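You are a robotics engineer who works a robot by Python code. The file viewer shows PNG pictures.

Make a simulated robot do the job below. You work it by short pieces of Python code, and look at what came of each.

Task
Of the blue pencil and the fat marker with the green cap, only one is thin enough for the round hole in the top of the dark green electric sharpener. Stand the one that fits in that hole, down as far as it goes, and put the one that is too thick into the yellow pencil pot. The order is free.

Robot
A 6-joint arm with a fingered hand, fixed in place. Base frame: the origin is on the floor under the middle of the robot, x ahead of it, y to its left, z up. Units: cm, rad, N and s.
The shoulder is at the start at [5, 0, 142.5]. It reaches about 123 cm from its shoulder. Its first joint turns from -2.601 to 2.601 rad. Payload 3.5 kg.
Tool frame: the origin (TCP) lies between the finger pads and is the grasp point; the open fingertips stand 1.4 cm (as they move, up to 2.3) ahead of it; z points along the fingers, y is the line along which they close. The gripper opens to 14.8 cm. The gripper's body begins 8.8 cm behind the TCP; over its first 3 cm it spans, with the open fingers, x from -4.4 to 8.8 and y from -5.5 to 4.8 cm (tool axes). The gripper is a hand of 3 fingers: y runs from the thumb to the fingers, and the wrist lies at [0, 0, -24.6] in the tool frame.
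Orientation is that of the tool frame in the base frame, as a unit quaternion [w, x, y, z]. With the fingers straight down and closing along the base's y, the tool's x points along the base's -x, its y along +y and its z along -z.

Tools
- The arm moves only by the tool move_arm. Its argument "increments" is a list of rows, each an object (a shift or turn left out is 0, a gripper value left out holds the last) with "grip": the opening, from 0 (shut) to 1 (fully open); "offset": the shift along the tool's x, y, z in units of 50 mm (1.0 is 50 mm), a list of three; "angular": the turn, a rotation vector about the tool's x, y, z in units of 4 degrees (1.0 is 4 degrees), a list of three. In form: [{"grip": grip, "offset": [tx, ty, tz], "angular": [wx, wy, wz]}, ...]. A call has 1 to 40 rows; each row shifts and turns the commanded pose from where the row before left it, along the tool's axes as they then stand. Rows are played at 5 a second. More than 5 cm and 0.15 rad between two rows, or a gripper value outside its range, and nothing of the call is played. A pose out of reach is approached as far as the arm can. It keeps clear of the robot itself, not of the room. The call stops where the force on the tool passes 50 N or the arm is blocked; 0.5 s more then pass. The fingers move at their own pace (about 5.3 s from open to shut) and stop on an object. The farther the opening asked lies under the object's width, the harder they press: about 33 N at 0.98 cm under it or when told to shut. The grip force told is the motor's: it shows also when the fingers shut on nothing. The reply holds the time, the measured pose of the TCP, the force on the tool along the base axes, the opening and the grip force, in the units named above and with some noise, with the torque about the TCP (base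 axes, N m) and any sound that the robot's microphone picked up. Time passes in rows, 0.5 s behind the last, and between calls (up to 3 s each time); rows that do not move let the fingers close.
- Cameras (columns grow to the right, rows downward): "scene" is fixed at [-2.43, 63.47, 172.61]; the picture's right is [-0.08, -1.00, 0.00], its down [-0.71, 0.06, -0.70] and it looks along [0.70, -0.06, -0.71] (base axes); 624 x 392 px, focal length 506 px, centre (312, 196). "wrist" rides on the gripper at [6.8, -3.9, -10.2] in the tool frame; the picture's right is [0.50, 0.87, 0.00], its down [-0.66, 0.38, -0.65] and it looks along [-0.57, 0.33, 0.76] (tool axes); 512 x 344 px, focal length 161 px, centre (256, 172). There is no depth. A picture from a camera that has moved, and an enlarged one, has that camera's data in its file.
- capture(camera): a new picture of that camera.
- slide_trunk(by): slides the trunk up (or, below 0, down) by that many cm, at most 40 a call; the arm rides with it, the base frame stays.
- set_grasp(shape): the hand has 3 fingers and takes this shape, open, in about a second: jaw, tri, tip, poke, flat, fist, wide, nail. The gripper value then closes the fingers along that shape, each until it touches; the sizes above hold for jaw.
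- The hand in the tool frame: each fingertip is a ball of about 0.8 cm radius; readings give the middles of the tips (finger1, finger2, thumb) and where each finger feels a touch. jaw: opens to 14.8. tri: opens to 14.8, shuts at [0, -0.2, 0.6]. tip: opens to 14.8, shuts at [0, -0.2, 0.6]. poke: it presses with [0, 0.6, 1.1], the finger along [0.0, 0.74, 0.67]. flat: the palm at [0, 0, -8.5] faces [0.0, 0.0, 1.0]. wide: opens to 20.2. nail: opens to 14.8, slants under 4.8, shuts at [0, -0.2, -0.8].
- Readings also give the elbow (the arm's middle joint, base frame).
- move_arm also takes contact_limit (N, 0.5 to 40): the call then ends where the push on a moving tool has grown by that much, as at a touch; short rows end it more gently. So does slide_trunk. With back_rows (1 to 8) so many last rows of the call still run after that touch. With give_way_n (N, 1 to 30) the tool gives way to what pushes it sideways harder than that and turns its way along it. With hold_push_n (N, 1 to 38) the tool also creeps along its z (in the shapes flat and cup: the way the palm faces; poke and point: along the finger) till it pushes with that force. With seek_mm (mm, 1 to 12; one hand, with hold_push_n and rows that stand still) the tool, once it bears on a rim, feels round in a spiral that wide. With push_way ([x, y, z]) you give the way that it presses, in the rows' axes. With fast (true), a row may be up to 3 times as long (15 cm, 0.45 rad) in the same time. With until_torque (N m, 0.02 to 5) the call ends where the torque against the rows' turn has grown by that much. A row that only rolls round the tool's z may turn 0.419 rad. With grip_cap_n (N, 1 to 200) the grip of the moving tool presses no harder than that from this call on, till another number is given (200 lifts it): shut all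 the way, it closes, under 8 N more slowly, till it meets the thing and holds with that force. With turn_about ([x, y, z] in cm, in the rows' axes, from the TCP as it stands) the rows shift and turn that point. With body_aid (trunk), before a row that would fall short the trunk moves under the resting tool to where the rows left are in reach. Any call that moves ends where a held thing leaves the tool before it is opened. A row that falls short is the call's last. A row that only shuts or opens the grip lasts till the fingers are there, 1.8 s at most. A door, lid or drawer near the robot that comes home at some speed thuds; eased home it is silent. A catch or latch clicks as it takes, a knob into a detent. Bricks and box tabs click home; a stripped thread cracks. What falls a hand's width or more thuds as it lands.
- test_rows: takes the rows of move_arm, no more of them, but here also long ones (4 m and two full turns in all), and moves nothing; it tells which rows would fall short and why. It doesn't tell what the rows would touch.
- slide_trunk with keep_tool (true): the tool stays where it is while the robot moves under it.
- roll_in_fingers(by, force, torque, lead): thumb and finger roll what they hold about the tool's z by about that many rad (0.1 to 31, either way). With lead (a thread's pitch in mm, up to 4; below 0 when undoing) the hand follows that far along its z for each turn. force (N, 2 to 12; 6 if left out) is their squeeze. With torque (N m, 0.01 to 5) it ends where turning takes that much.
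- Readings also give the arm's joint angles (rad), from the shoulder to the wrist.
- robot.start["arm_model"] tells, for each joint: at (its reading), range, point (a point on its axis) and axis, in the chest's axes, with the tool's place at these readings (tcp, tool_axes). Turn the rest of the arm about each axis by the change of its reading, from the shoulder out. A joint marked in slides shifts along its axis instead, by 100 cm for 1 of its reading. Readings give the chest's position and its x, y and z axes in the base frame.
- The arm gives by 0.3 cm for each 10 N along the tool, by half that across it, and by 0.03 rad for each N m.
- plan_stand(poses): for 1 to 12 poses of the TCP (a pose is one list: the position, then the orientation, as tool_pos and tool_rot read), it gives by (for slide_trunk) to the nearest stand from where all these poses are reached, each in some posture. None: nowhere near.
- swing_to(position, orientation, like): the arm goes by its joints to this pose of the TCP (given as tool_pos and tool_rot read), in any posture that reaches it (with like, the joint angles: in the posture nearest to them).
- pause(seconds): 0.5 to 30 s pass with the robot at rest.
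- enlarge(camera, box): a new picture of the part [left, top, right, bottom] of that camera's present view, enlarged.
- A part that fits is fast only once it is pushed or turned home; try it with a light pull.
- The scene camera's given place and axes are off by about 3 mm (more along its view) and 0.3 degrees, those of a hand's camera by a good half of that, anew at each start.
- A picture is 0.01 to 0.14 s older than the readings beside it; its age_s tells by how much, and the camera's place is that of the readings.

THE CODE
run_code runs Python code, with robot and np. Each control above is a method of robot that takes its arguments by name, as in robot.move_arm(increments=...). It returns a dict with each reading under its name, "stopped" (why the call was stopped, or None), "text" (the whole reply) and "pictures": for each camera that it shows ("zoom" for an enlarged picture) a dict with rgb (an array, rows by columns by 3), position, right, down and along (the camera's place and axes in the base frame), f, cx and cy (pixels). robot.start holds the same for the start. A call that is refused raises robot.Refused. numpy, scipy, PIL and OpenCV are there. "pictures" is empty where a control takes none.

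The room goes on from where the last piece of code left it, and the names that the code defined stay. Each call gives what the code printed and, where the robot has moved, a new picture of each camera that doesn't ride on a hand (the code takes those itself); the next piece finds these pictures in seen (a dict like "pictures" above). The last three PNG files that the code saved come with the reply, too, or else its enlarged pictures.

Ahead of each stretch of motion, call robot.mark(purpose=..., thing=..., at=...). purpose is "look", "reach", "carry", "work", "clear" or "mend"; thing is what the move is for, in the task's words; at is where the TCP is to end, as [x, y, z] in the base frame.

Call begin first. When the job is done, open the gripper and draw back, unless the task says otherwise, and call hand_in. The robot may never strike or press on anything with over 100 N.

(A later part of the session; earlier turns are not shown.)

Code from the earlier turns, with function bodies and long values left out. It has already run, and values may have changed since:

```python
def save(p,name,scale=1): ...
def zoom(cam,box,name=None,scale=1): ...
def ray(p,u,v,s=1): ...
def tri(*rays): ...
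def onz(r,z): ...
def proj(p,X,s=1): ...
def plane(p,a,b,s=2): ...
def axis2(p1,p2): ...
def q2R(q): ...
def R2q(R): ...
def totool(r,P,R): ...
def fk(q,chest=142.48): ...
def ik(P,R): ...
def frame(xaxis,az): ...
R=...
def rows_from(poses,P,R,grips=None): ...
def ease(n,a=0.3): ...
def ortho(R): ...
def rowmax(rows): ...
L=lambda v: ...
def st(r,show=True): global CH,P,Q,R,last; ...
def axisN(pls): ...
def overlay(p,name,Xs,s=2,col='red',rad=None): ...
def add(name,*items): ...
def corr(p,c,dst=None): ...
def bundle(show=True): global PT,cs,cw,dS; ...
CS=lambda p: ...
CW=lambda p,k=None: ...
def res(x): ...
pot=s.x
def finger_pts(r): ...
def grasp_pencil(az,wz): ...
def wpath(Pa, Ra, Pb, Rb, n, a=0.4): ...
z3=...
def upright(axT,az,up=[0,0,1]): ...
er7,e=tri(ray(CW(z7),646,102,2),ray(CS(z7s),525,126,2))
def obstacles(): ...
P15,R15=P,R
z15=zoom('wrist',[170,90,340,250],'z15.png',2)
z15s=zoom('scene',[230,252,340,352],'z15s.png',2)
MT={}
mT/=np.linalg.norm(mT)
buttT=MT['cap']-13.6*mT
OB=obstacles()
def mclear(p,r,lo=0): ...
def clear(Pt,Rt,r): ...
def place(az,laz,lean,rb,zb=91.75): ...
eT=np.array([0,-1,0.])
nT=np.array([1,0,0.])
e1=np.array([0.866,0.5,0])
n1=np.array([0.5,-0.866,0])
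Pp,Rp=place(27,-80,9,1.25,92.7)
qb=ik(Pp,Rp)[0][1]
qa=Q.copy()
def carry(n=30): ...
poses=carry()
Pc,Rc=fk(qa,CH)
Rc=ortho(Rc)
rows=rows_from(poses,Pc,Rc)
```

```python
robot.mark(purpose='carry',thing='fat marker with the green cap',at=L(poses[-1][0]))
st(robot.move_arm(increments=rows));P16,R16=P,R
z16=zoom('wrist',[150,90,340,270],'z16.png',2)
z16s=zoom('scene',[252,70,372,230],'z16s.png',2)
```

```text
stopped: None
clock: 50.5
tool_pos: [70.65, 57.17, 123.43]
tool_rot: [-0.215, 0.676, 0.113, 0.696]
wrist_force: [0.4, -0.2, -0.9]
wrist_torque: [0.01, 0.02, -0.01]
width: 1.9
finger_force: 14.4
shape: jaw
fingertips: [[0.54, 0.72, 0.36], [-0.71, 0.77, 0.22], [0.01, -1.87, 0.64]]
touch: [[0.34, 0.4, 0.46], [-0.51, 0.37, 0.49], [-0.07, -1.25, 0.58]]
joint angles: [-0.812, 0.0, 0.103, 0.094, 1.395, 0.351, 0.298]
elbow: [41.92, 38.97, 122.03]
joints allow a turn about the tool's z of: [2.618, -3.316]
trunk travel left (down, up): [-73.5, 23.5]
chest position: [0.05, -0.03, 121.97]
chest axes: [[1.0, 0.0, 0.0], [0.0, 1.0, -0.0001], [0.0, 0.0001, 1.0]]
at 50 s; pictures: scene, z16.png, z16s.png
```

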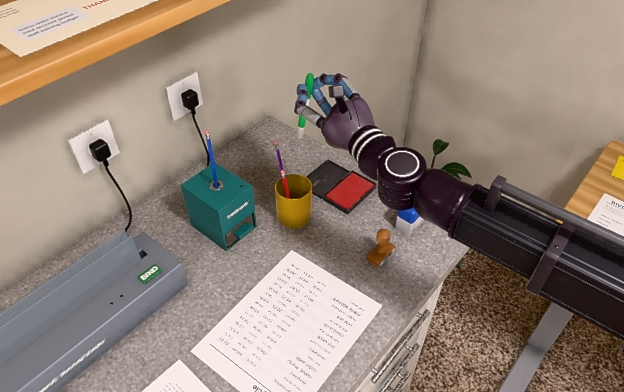

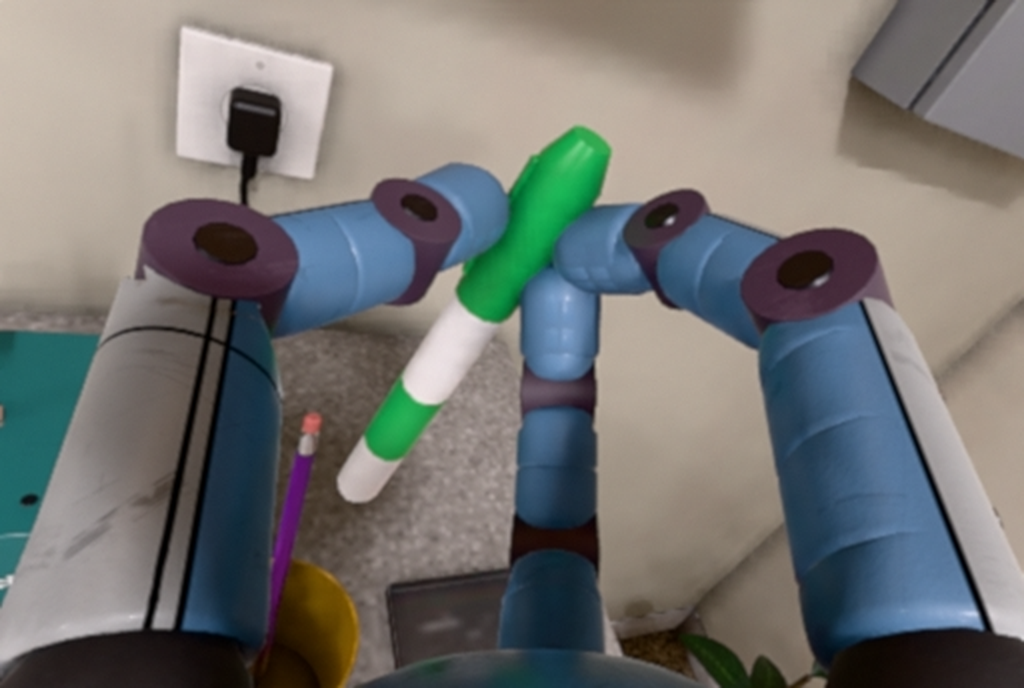

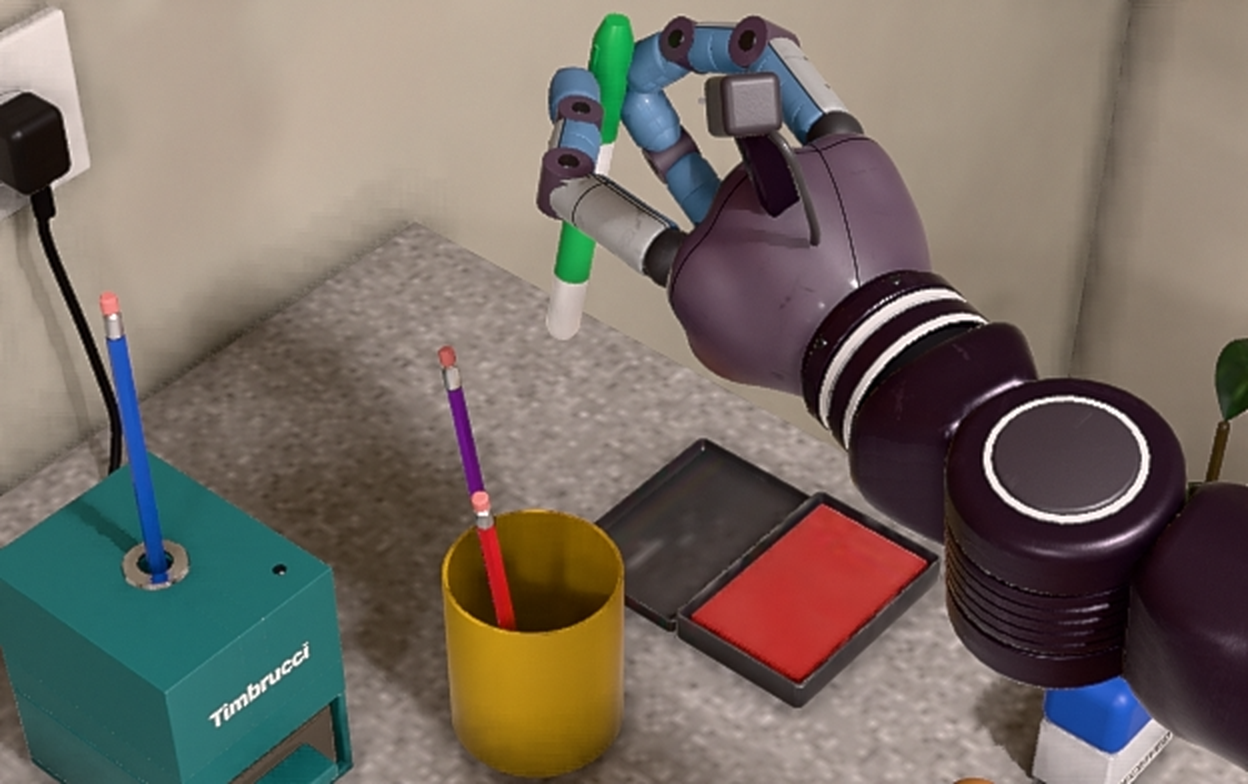

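```python
for nm,a,b in(('cap',(615,20),(592,141)),('band2',(571,273),(384,447)),('butt',(562,329),(354,490))):
    X,e=tri(ray(CS(z16s),*a,2),ray(CW(z16),*b,2));print(nm,X,e,R.T@(X-P),MT[nm])
print(P+R@buttT,proj(CW(z16),PT['p_er'],2))
for dz in(-17,-18.5,-19,-19.5,-19.8,-20.1):
    p=P+[0,0,dz];print(dz,(p+R@buttT)[2].round(2),[(clear(p,R,r)['pot'],clear(p,R,r)['red']) for r in(1.3,1.9,2.5,3.0)],clear(p,R,2)['stamp'],mclear(p,R)[0])
a=np.linspace(0,2*np.pi,24);rimX=np.c_[pot[0]+pot[3]*np.cos(a),pot[1]+pot[3]*np.sin(a),0*a+pot[2]]
overlay(CW(z16),'a.png',list(rimX)+[PT['p_er'],PT['led']]);overlay(CW(z3,3),'b.png',list(rimX))
```

```text
cap [ 71.067  57.592 126.053] [0.0, 0.0] [ 2.535 -0.533  0.721] [ 2.763 -0.398  0.95 ]
band2 [ 70.666  59.255 115.568] [0.04, 0.04] [-8.083 -0.784  0.47 ] [-8.087 -0.62   0.787]
butt [ 70.663  59.667 112.975] [0.01, 0.01] [-10.708  -0.803   0.493] [-10.898  -0.713   0.83 ]
[ 70.945  59.687 112.85 ] [313.935 424.538]
-17 95.85 [(2.44, 1.65), (2.25, 1.43), (2.03, 1.16), (1.87, 0.92)] 4.46 {'red': 1.94, 'purple': 1.93, 'pot': 0.93, 'blue': 16.51, 'sharp': 9.22, 'binder': 27.64, 'stamp': 16.7}
-18.5 94.35 [(1.41, 1.6), (1.2, 1.33), (1.03, 1.01), (0.93, 0.78)] 3.29 {'red': 1.62, 'purple': 1.62, 'pot': 0.69, 'blue': 16.75, 'sharp': 9.17, 'binder': 27.84, 'stamp': 16.55}
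-19 93.85 [(1.1, 1.56), (0.89, 1.31), (0.76, 0.97), (0.67, 0.72)] 2.92 {'red': 1.52, 'purple': 1.52, 'pot': 0.62, 'blue': 16.83, 'sharp': 9.16, 'binder': 27.91, 'stamp': 16.5}
-19.5 93.35 [(0.76, 1.53), (0.62, 1.27), (0.49, 0.93), (0.4, 0.66)] 2.57 {'red': 1.41, 'purple': 1.41, 'pot': 0.54, 'blue': 16.91, 'sharp': 9.18, 'binder': 27.98, 'stamp': 16.45}
-19.8 93.05 [(0.6, 1.52), (0.45, 1.24), (0.34, 0.91), (0.26, 0.63)] 2.37 {'red': 1.35, 'purple': 1.35, 'pot': 0.48, 'blue': 16.95, 'sharp': 9.2, 'binder': 28.03, 'stamp': 16.42}
-20.1 92.75 [(0.42, 1.5), (0.29, 1.22), (0.18, 0.89), (0.13, 0.59)] 2.17 {'red': 1.29, 'purple': 1.29, 'pot': 0.43, 'blue': 17.0, 'sharp': 9.23, 'binder': 28.07, 'stamp': 16.39}
at 50 s; pictures: a.png, b.png
```

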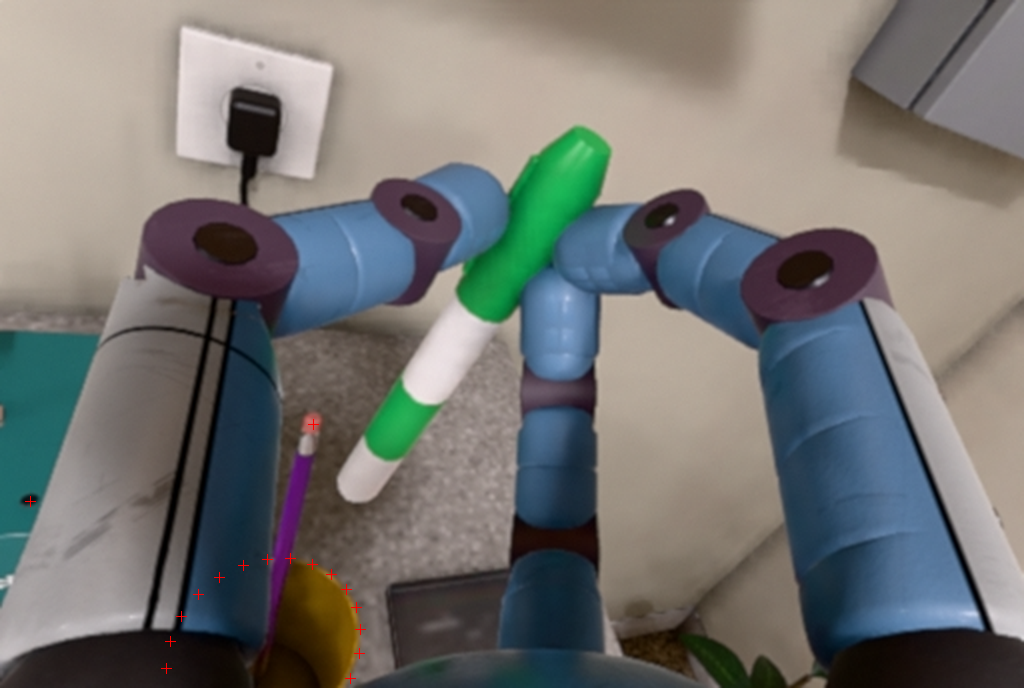

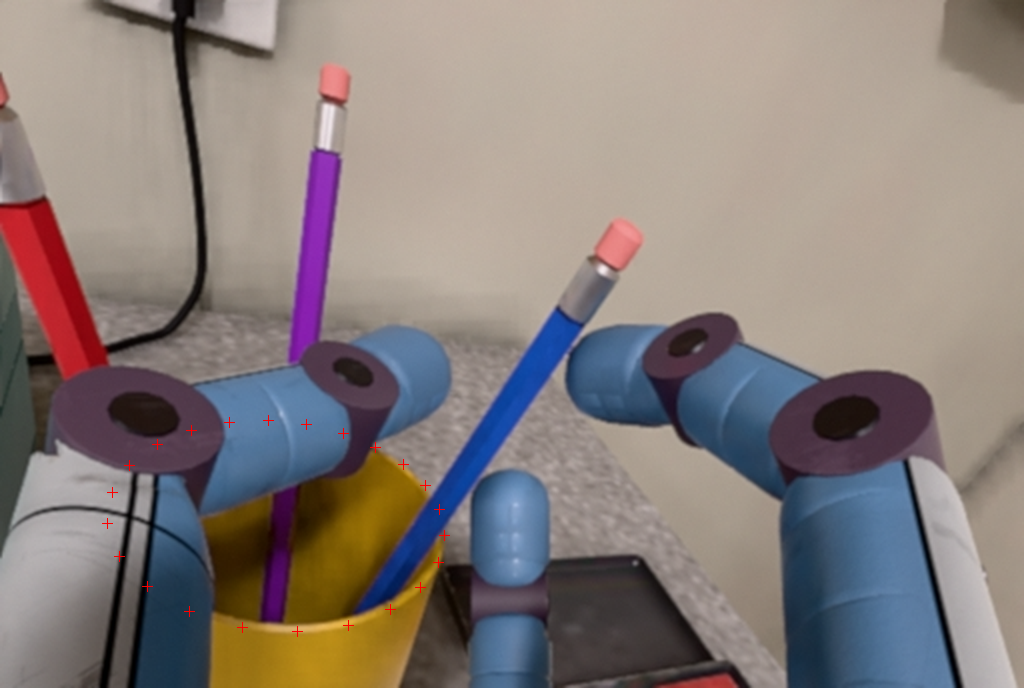

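```python
robot.mark(purpose='carry',thing='fat marker with the green cap',at=L(P+[0,0,-19.8]))
st(robot.slide_trunk(by=-16.5),False);print(P,last['wrist_force'],last['stopped'])
if last['stopped'] is None and np.linalg.norm(last['wrist_force'])<2.5:
    st(robot.slide_trunk(by=-3.3,contact_limit=2.0))
P17,R17=P,R
z17=zoom('wrist',[150,70,340,250],'z17.png',2)
z17s=zoom('scene',[262,132,362,232],'z17s.png',2)
print(P+R@buttT,[(clear(P,R,r)['pot'],clear(P,R,r)['red']) for r in(1.3,1.9,2.5,3.0,3.5)])
```

```text
[ 70.66  57.18 107.02] [-0.7, 0.1, -0.5] None
stopped: None
clock: 55.7
tool_pos: [70.62, 57.12, 103.55]
tool_rot: [-0.216, 0.676, 0.114, 0.696]
wrist_force: [-0.5, 0.2, -0.6]
wrist_torque: [-0.03, 0.02, 0.0]
width: 1.9
finger_force: 13.9
shape: jaw
fingertips: [[0.54, 0.72, 0.36], [-0.71, 0.77, 0.22], [0.01, -1.87, 0.64]]
touch: [[0.31, 0.45, 0.43], [-0.49, 0.33, 0.52], [-0.02, -1.23, 0.62]]
joint angles: [-0.812, 0.0, 0.103, 0.094, 1.395, 0.351, 0.298]
elbow: [41.93, 38.76, 101.93]
trunk travel left (down, up): [-53.7, 43.3]
chest position: [0.09, -0.11, 102.12]
chest axes: [[1.0, 0.0, 0.0], [0.0, 1.0, -0.0002], [0.0, 0.0002, 1.0]]
[70.91  59.637 92.969] [(0.59, 1.58), (0.44, 1.3), (0.34, 0.97), (0.27, 0.67), (0.26, 0.42)]
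at 56 s; pictures: scene, z17.png, z17s.png
```

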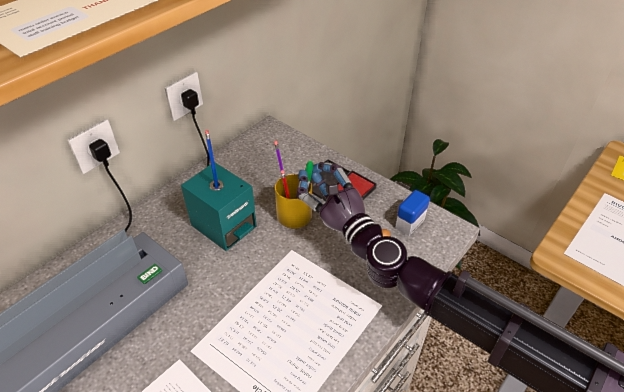

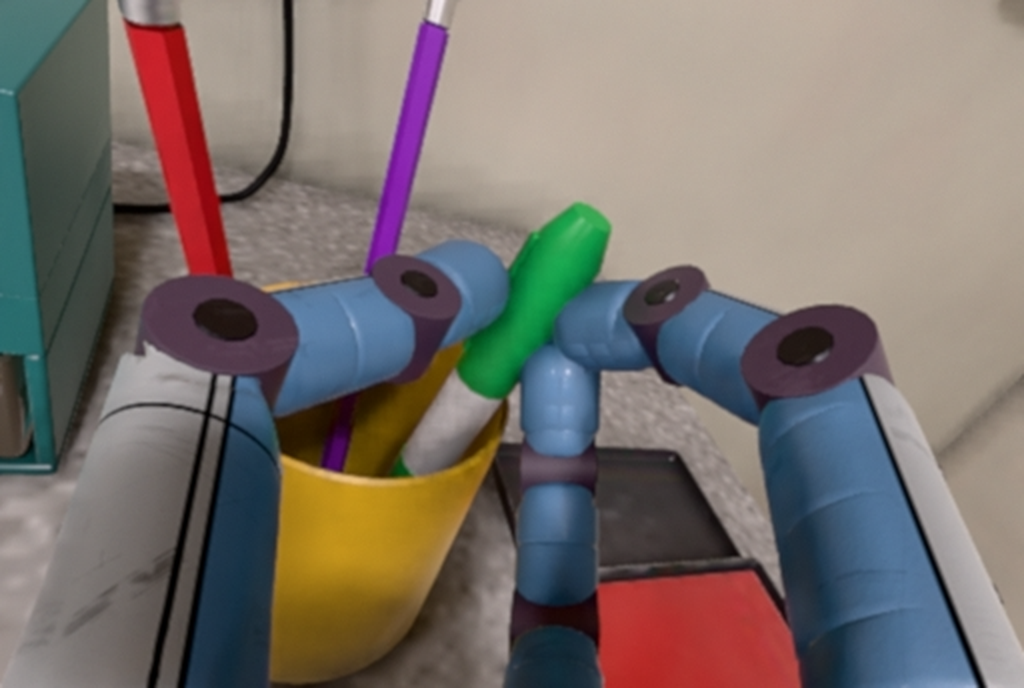

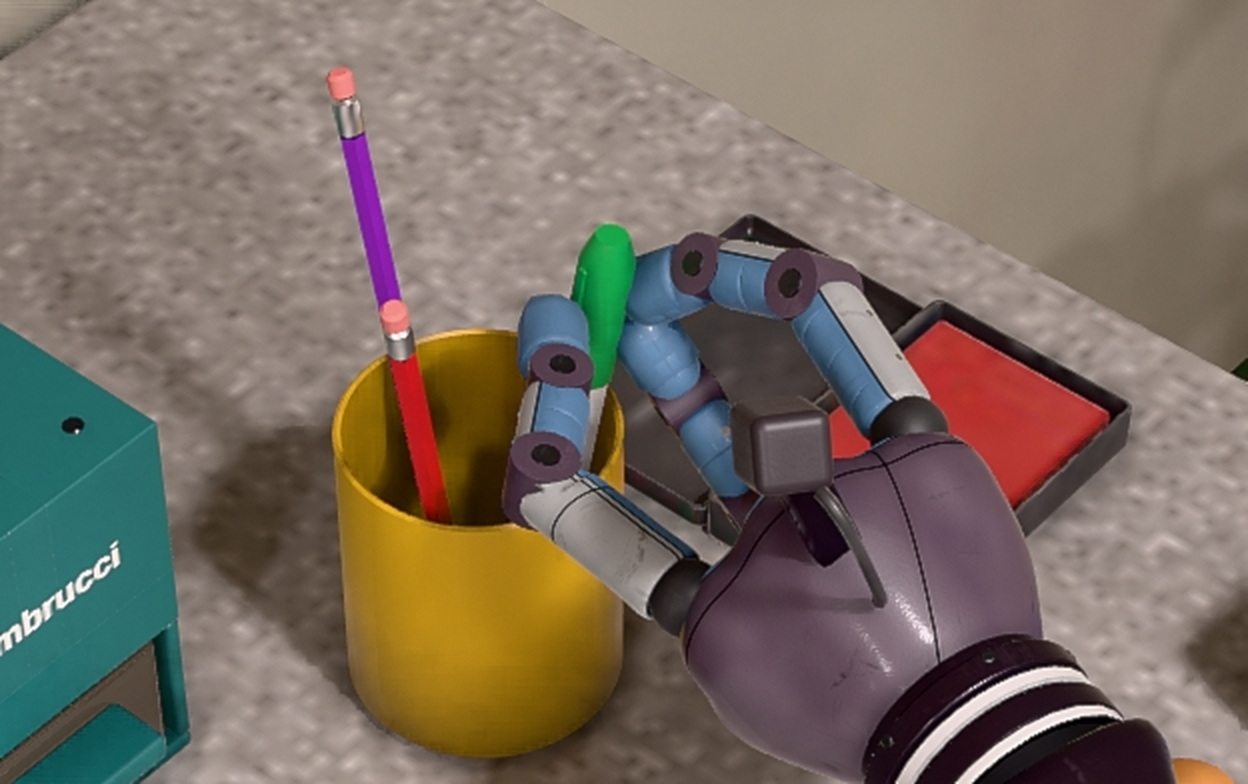

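```python
robot.mark(purpose='clear',thing='fat marker with the green cap',at=L(P))
st(robot.move_arm(increments=[{'grip':0.24}]));P18,R18=P,R
z18=zoom('wrist',[150,70,340,250],'z18.png',2)
z18s=zoom('scene',[262,132,362,232],'z18s.png',2)
```

```text
stopped: None
clock: 56.7
tool_pos: [70.62, 57.1, 103.57]
tool_rot: [-0.215, 0.676, 0.113, 0.696]
wrist_force: [-0.9, 0.1, -0.6]
mean force: [0.18, -0.19, -0.03]
wrist_torque: [-0.05, -0.02, 0.01]
width: 3.81
finger_force: 0.2
shape: jaw
fingertips: [[2.28, 1.32, 0.64], [-2.35, 1.23, 0.64], [0.07, -2.57, 0.53]]
joint angles: [-0.812, 0.0, 0.103, 0.093, 1.393, 0.351, 0.3]
elbow: [42.07, 38.79, 102.0]
joints allow a turn about the tool's z of: [2.618, -3.316]
trunk travel left (down, up): [-53.7, 43.3]
chest position: [0.09, -0.12, 102.14]
chest axes: [[1.0, 0.0, 0.0], [0.0, 1.0, -0.0001], [0.0, 0.0001, 1.0]]
at 57 s; pictures: scene, z18.png, z18s.png
```

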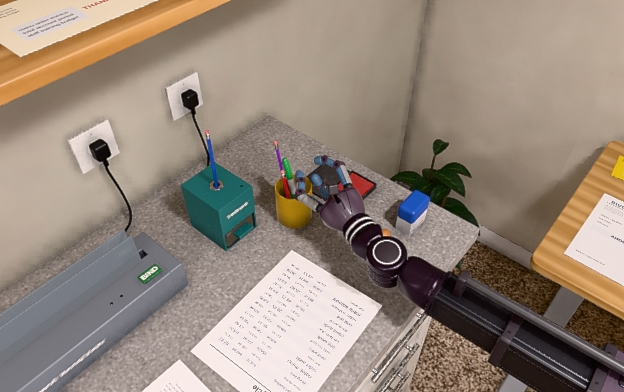

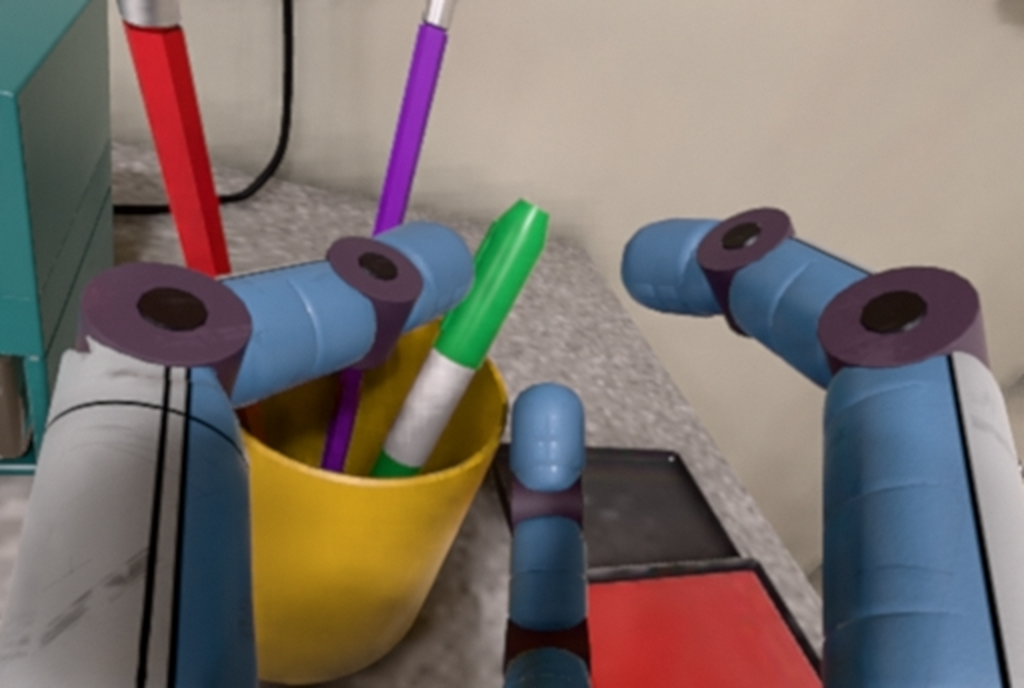

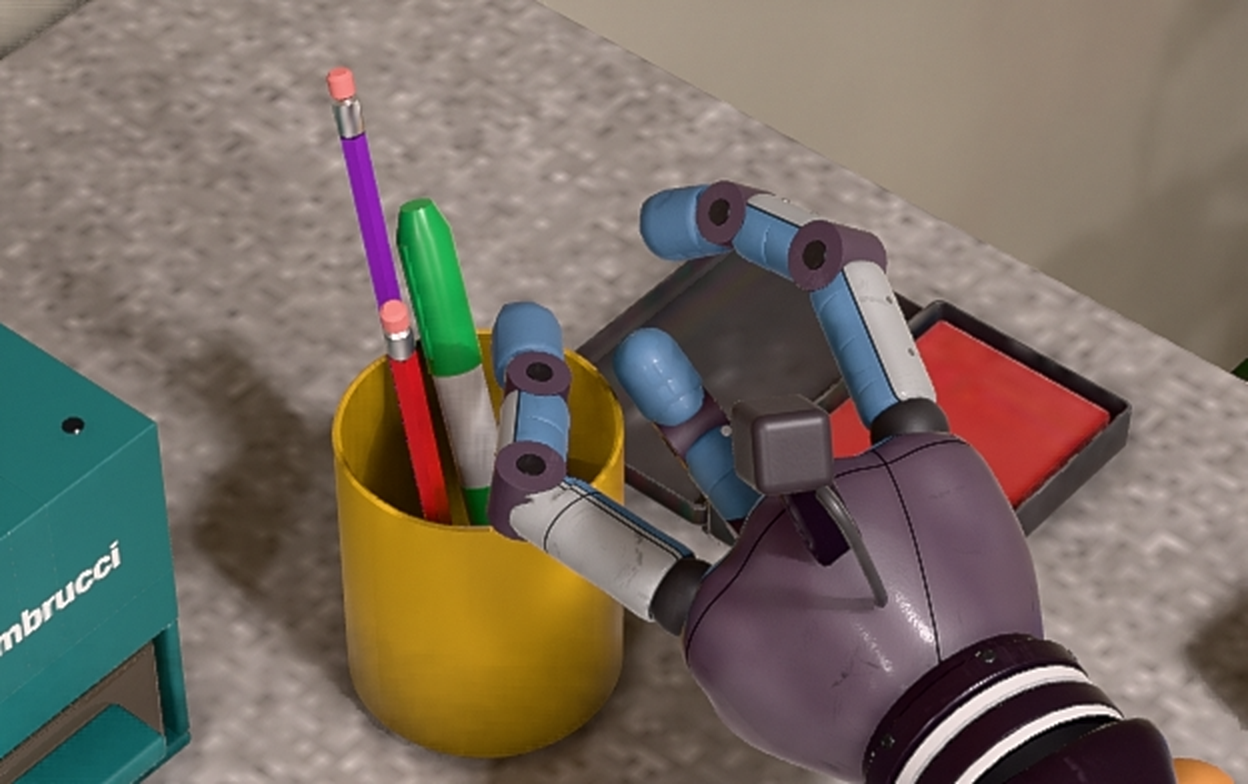

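```python
cl=[clear(P+[0,0,k],R,2.65) for k in range(0,17,2)];print([(c['pot'],c['red']) for c in cl])
assert min(c['red'] for c in cl)>0.5
robot.mark(purpose='clear',thing='fat marker with the green cap',at=L(P+[0,0,15]))
st(robot.slide_trunk(by=15),False)
poses=wpath(P,R,P+np.array([-11,-12,0]),R,14)
print([min(clear(p,r,min(8.2,2.7+0.3*i)).values()) for i,(p,r) in enumerate(poses)],clear(*poses[-1],8.2))
rows=rows_from(poses,P,R,0.8)
t=robot.test_rows(increments=rows)['text'];print(t)
if t.startswith('every'):
    robot.mark(purpose='clear',thing='fat marker with the green cap',at=L(poses[-1][0]))
    st(robot.move_arm(increments=rows))
z19s=zoom('scene',[170,120,350,260],'z19s.png',2)
z19=zoom('wrist',[100,60,330,240],'z19.png',2)
```

```text
[(0.33, 0.87), (1.42, 1.05), (2.88, 1.25), (4.46, 1.55), (6.08, 2.71), (7.82, 4.34), (9.64, 6.14), (11.52, 8.01), (13.43, 9.52)]
[9.04, 9.24, 9.5, 9.86, 10.4, 11.04, 11.77, 12.63, 12.85, 12.69, 12.67, 12.72, 12.69, 12.58] {'red': 16.44, 'purple': 22.86, 'pot': 18.74, 'blue': 24.96, 'sharp': 25.21, 'binder': 35.42, 'stamp': 11.71}
every row is in reach
fingertips at the last pose, as now bent (base frame): [[60.8, 43.9, 120.8], [60.8, 44.6, 116.3], [59.0, 47.7, 119.0]]
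stopped: None
clock: 62.6
tool_pos: [59.61, 45.12, 118.65]
tool_rot: [-0.215, 0.676, 0.116, 0.695]
wrist_force: [0.7, -0.4, -0.1]
wrist_torque: [-0.03, -0.03, 0.01]
width: 11.84
finger_force: 0.1
shape: jaw
fingertips: [[5.7, 3.38, 0.61], [-5.82, 3.3, 0.55], [0.0, -6.66, 0.66]]
joint angles: [-0.806, 0.0, 0.021, 0.012, 1.393, 0.346, 0.3]
elbow: [30.66, 26.88, 117.18]
joints allow a turn about the tool's z of: [2.618, -3.316]
trunk travel left (down, up): [-68.7, 28.3]
chest position: [0.05, 0.12, 117.18]
chest axes: [[1.0, 0.0, 0.0001], [0.0, 1.0, -0.0001], [-0.0001, 0.0001, 1.0]]
at 63 s; pictures: scene, z19s.png, z19.png
```

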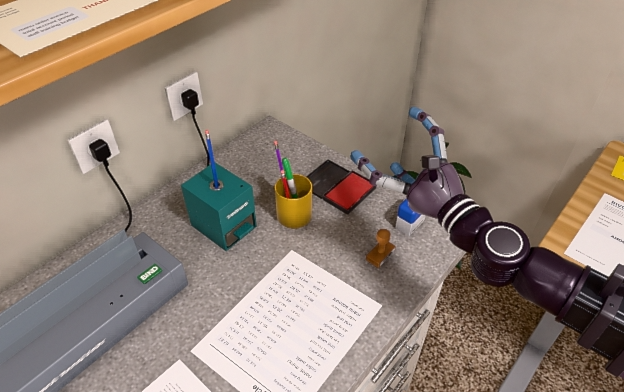

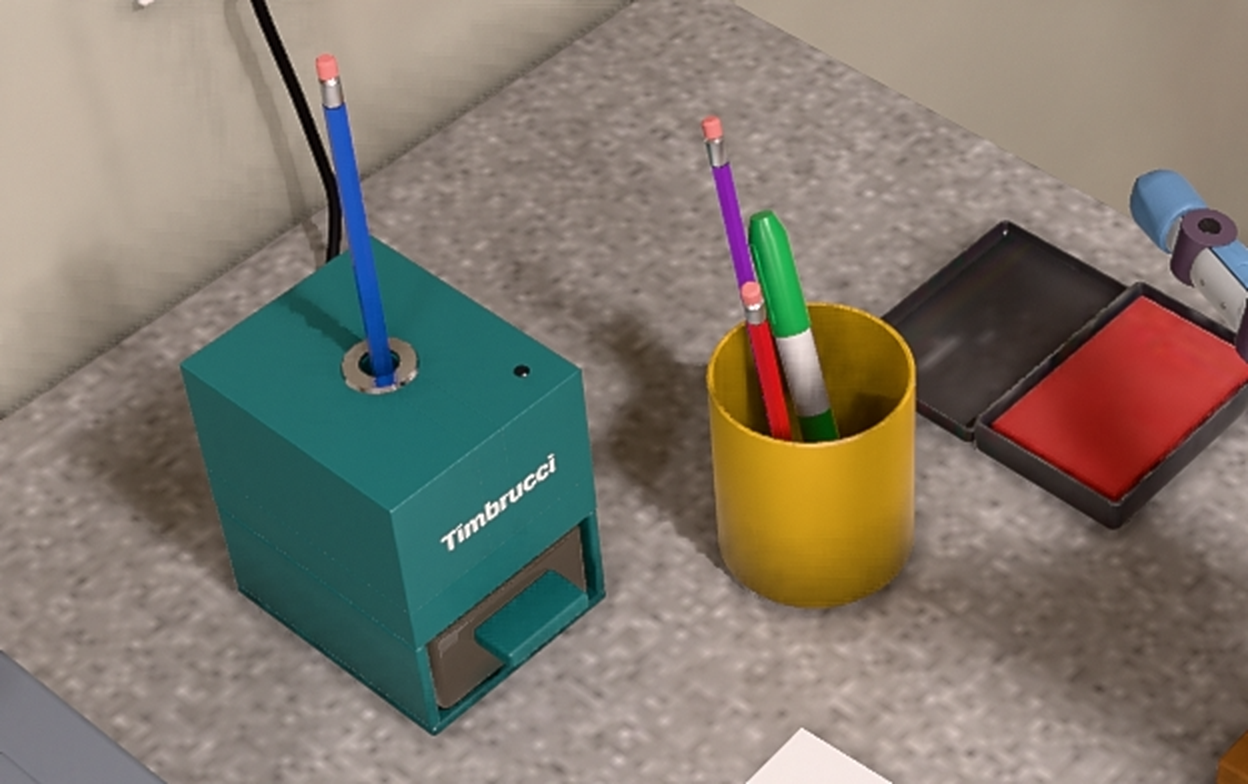

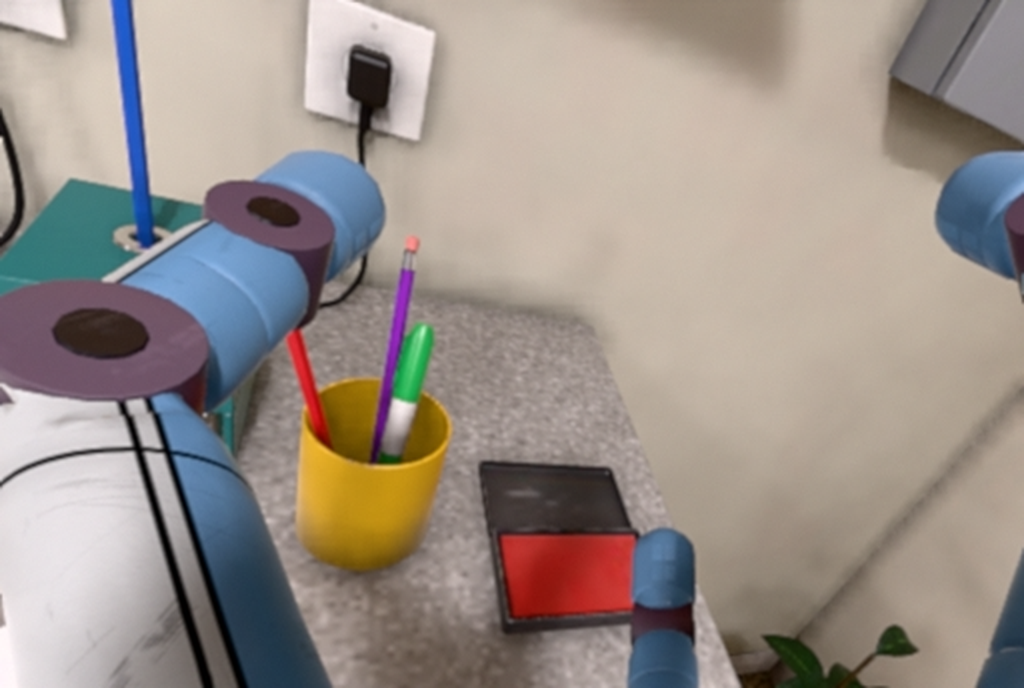

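```python
print('marker top',tri(ray(CS(z19s),763,216,2),ray(CW(z19),423,327,2)))
print('purple',tri(ray(CS(z19s),712,129,2),ray(CW(z19),412,244,2)),PT['p_er'])
z20=zoom('wrist',[90,10,190,130],'z20.png',2)
im=np.asarray(z20['rgb']).astype(int);m=(im[...,0]>170)&(im[...,0]-im[...,1]>55)&(im[...,2]>80);m[150:]=False
v,u=np.nonzero(m);print(len(u),u.mean(),v.mean())
print('blue eraser',tri(ray(CS(z19s),327,68,2),ray(CW(z20),u.mean()+.5,v.mean()+.5)),'when pressed',er7)
```

```text
marker top (array([ 74.74 ,  62.509, 104.194]), [0.07, 0.07])
purple (array([ 74.675,  64.142, 108.543]), [0.0, 0.0]) [ 74.818  64.106 108.558]
205 173.65853658536585 108.0390243902439
blue eraser (array([ 68.98,  76.05, 116.54]), [0.01, 0.01]) when pressed [ 69.07   76.16  116.316]
at 63 s; pictures: z20.png
```

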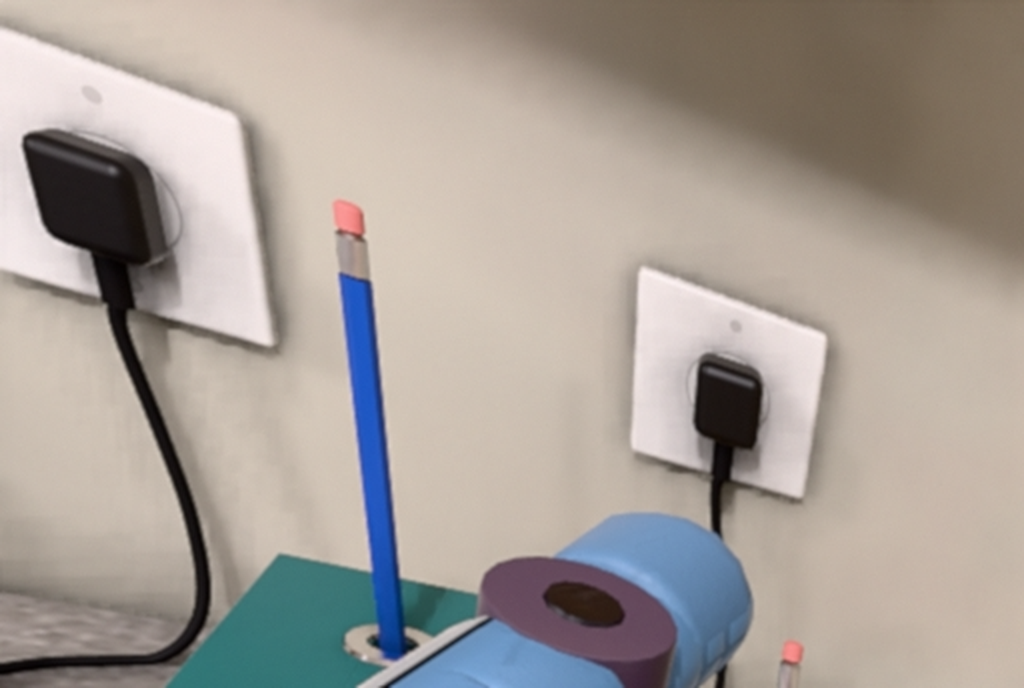

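Request:
hand_in()

```text
Handed in.
```

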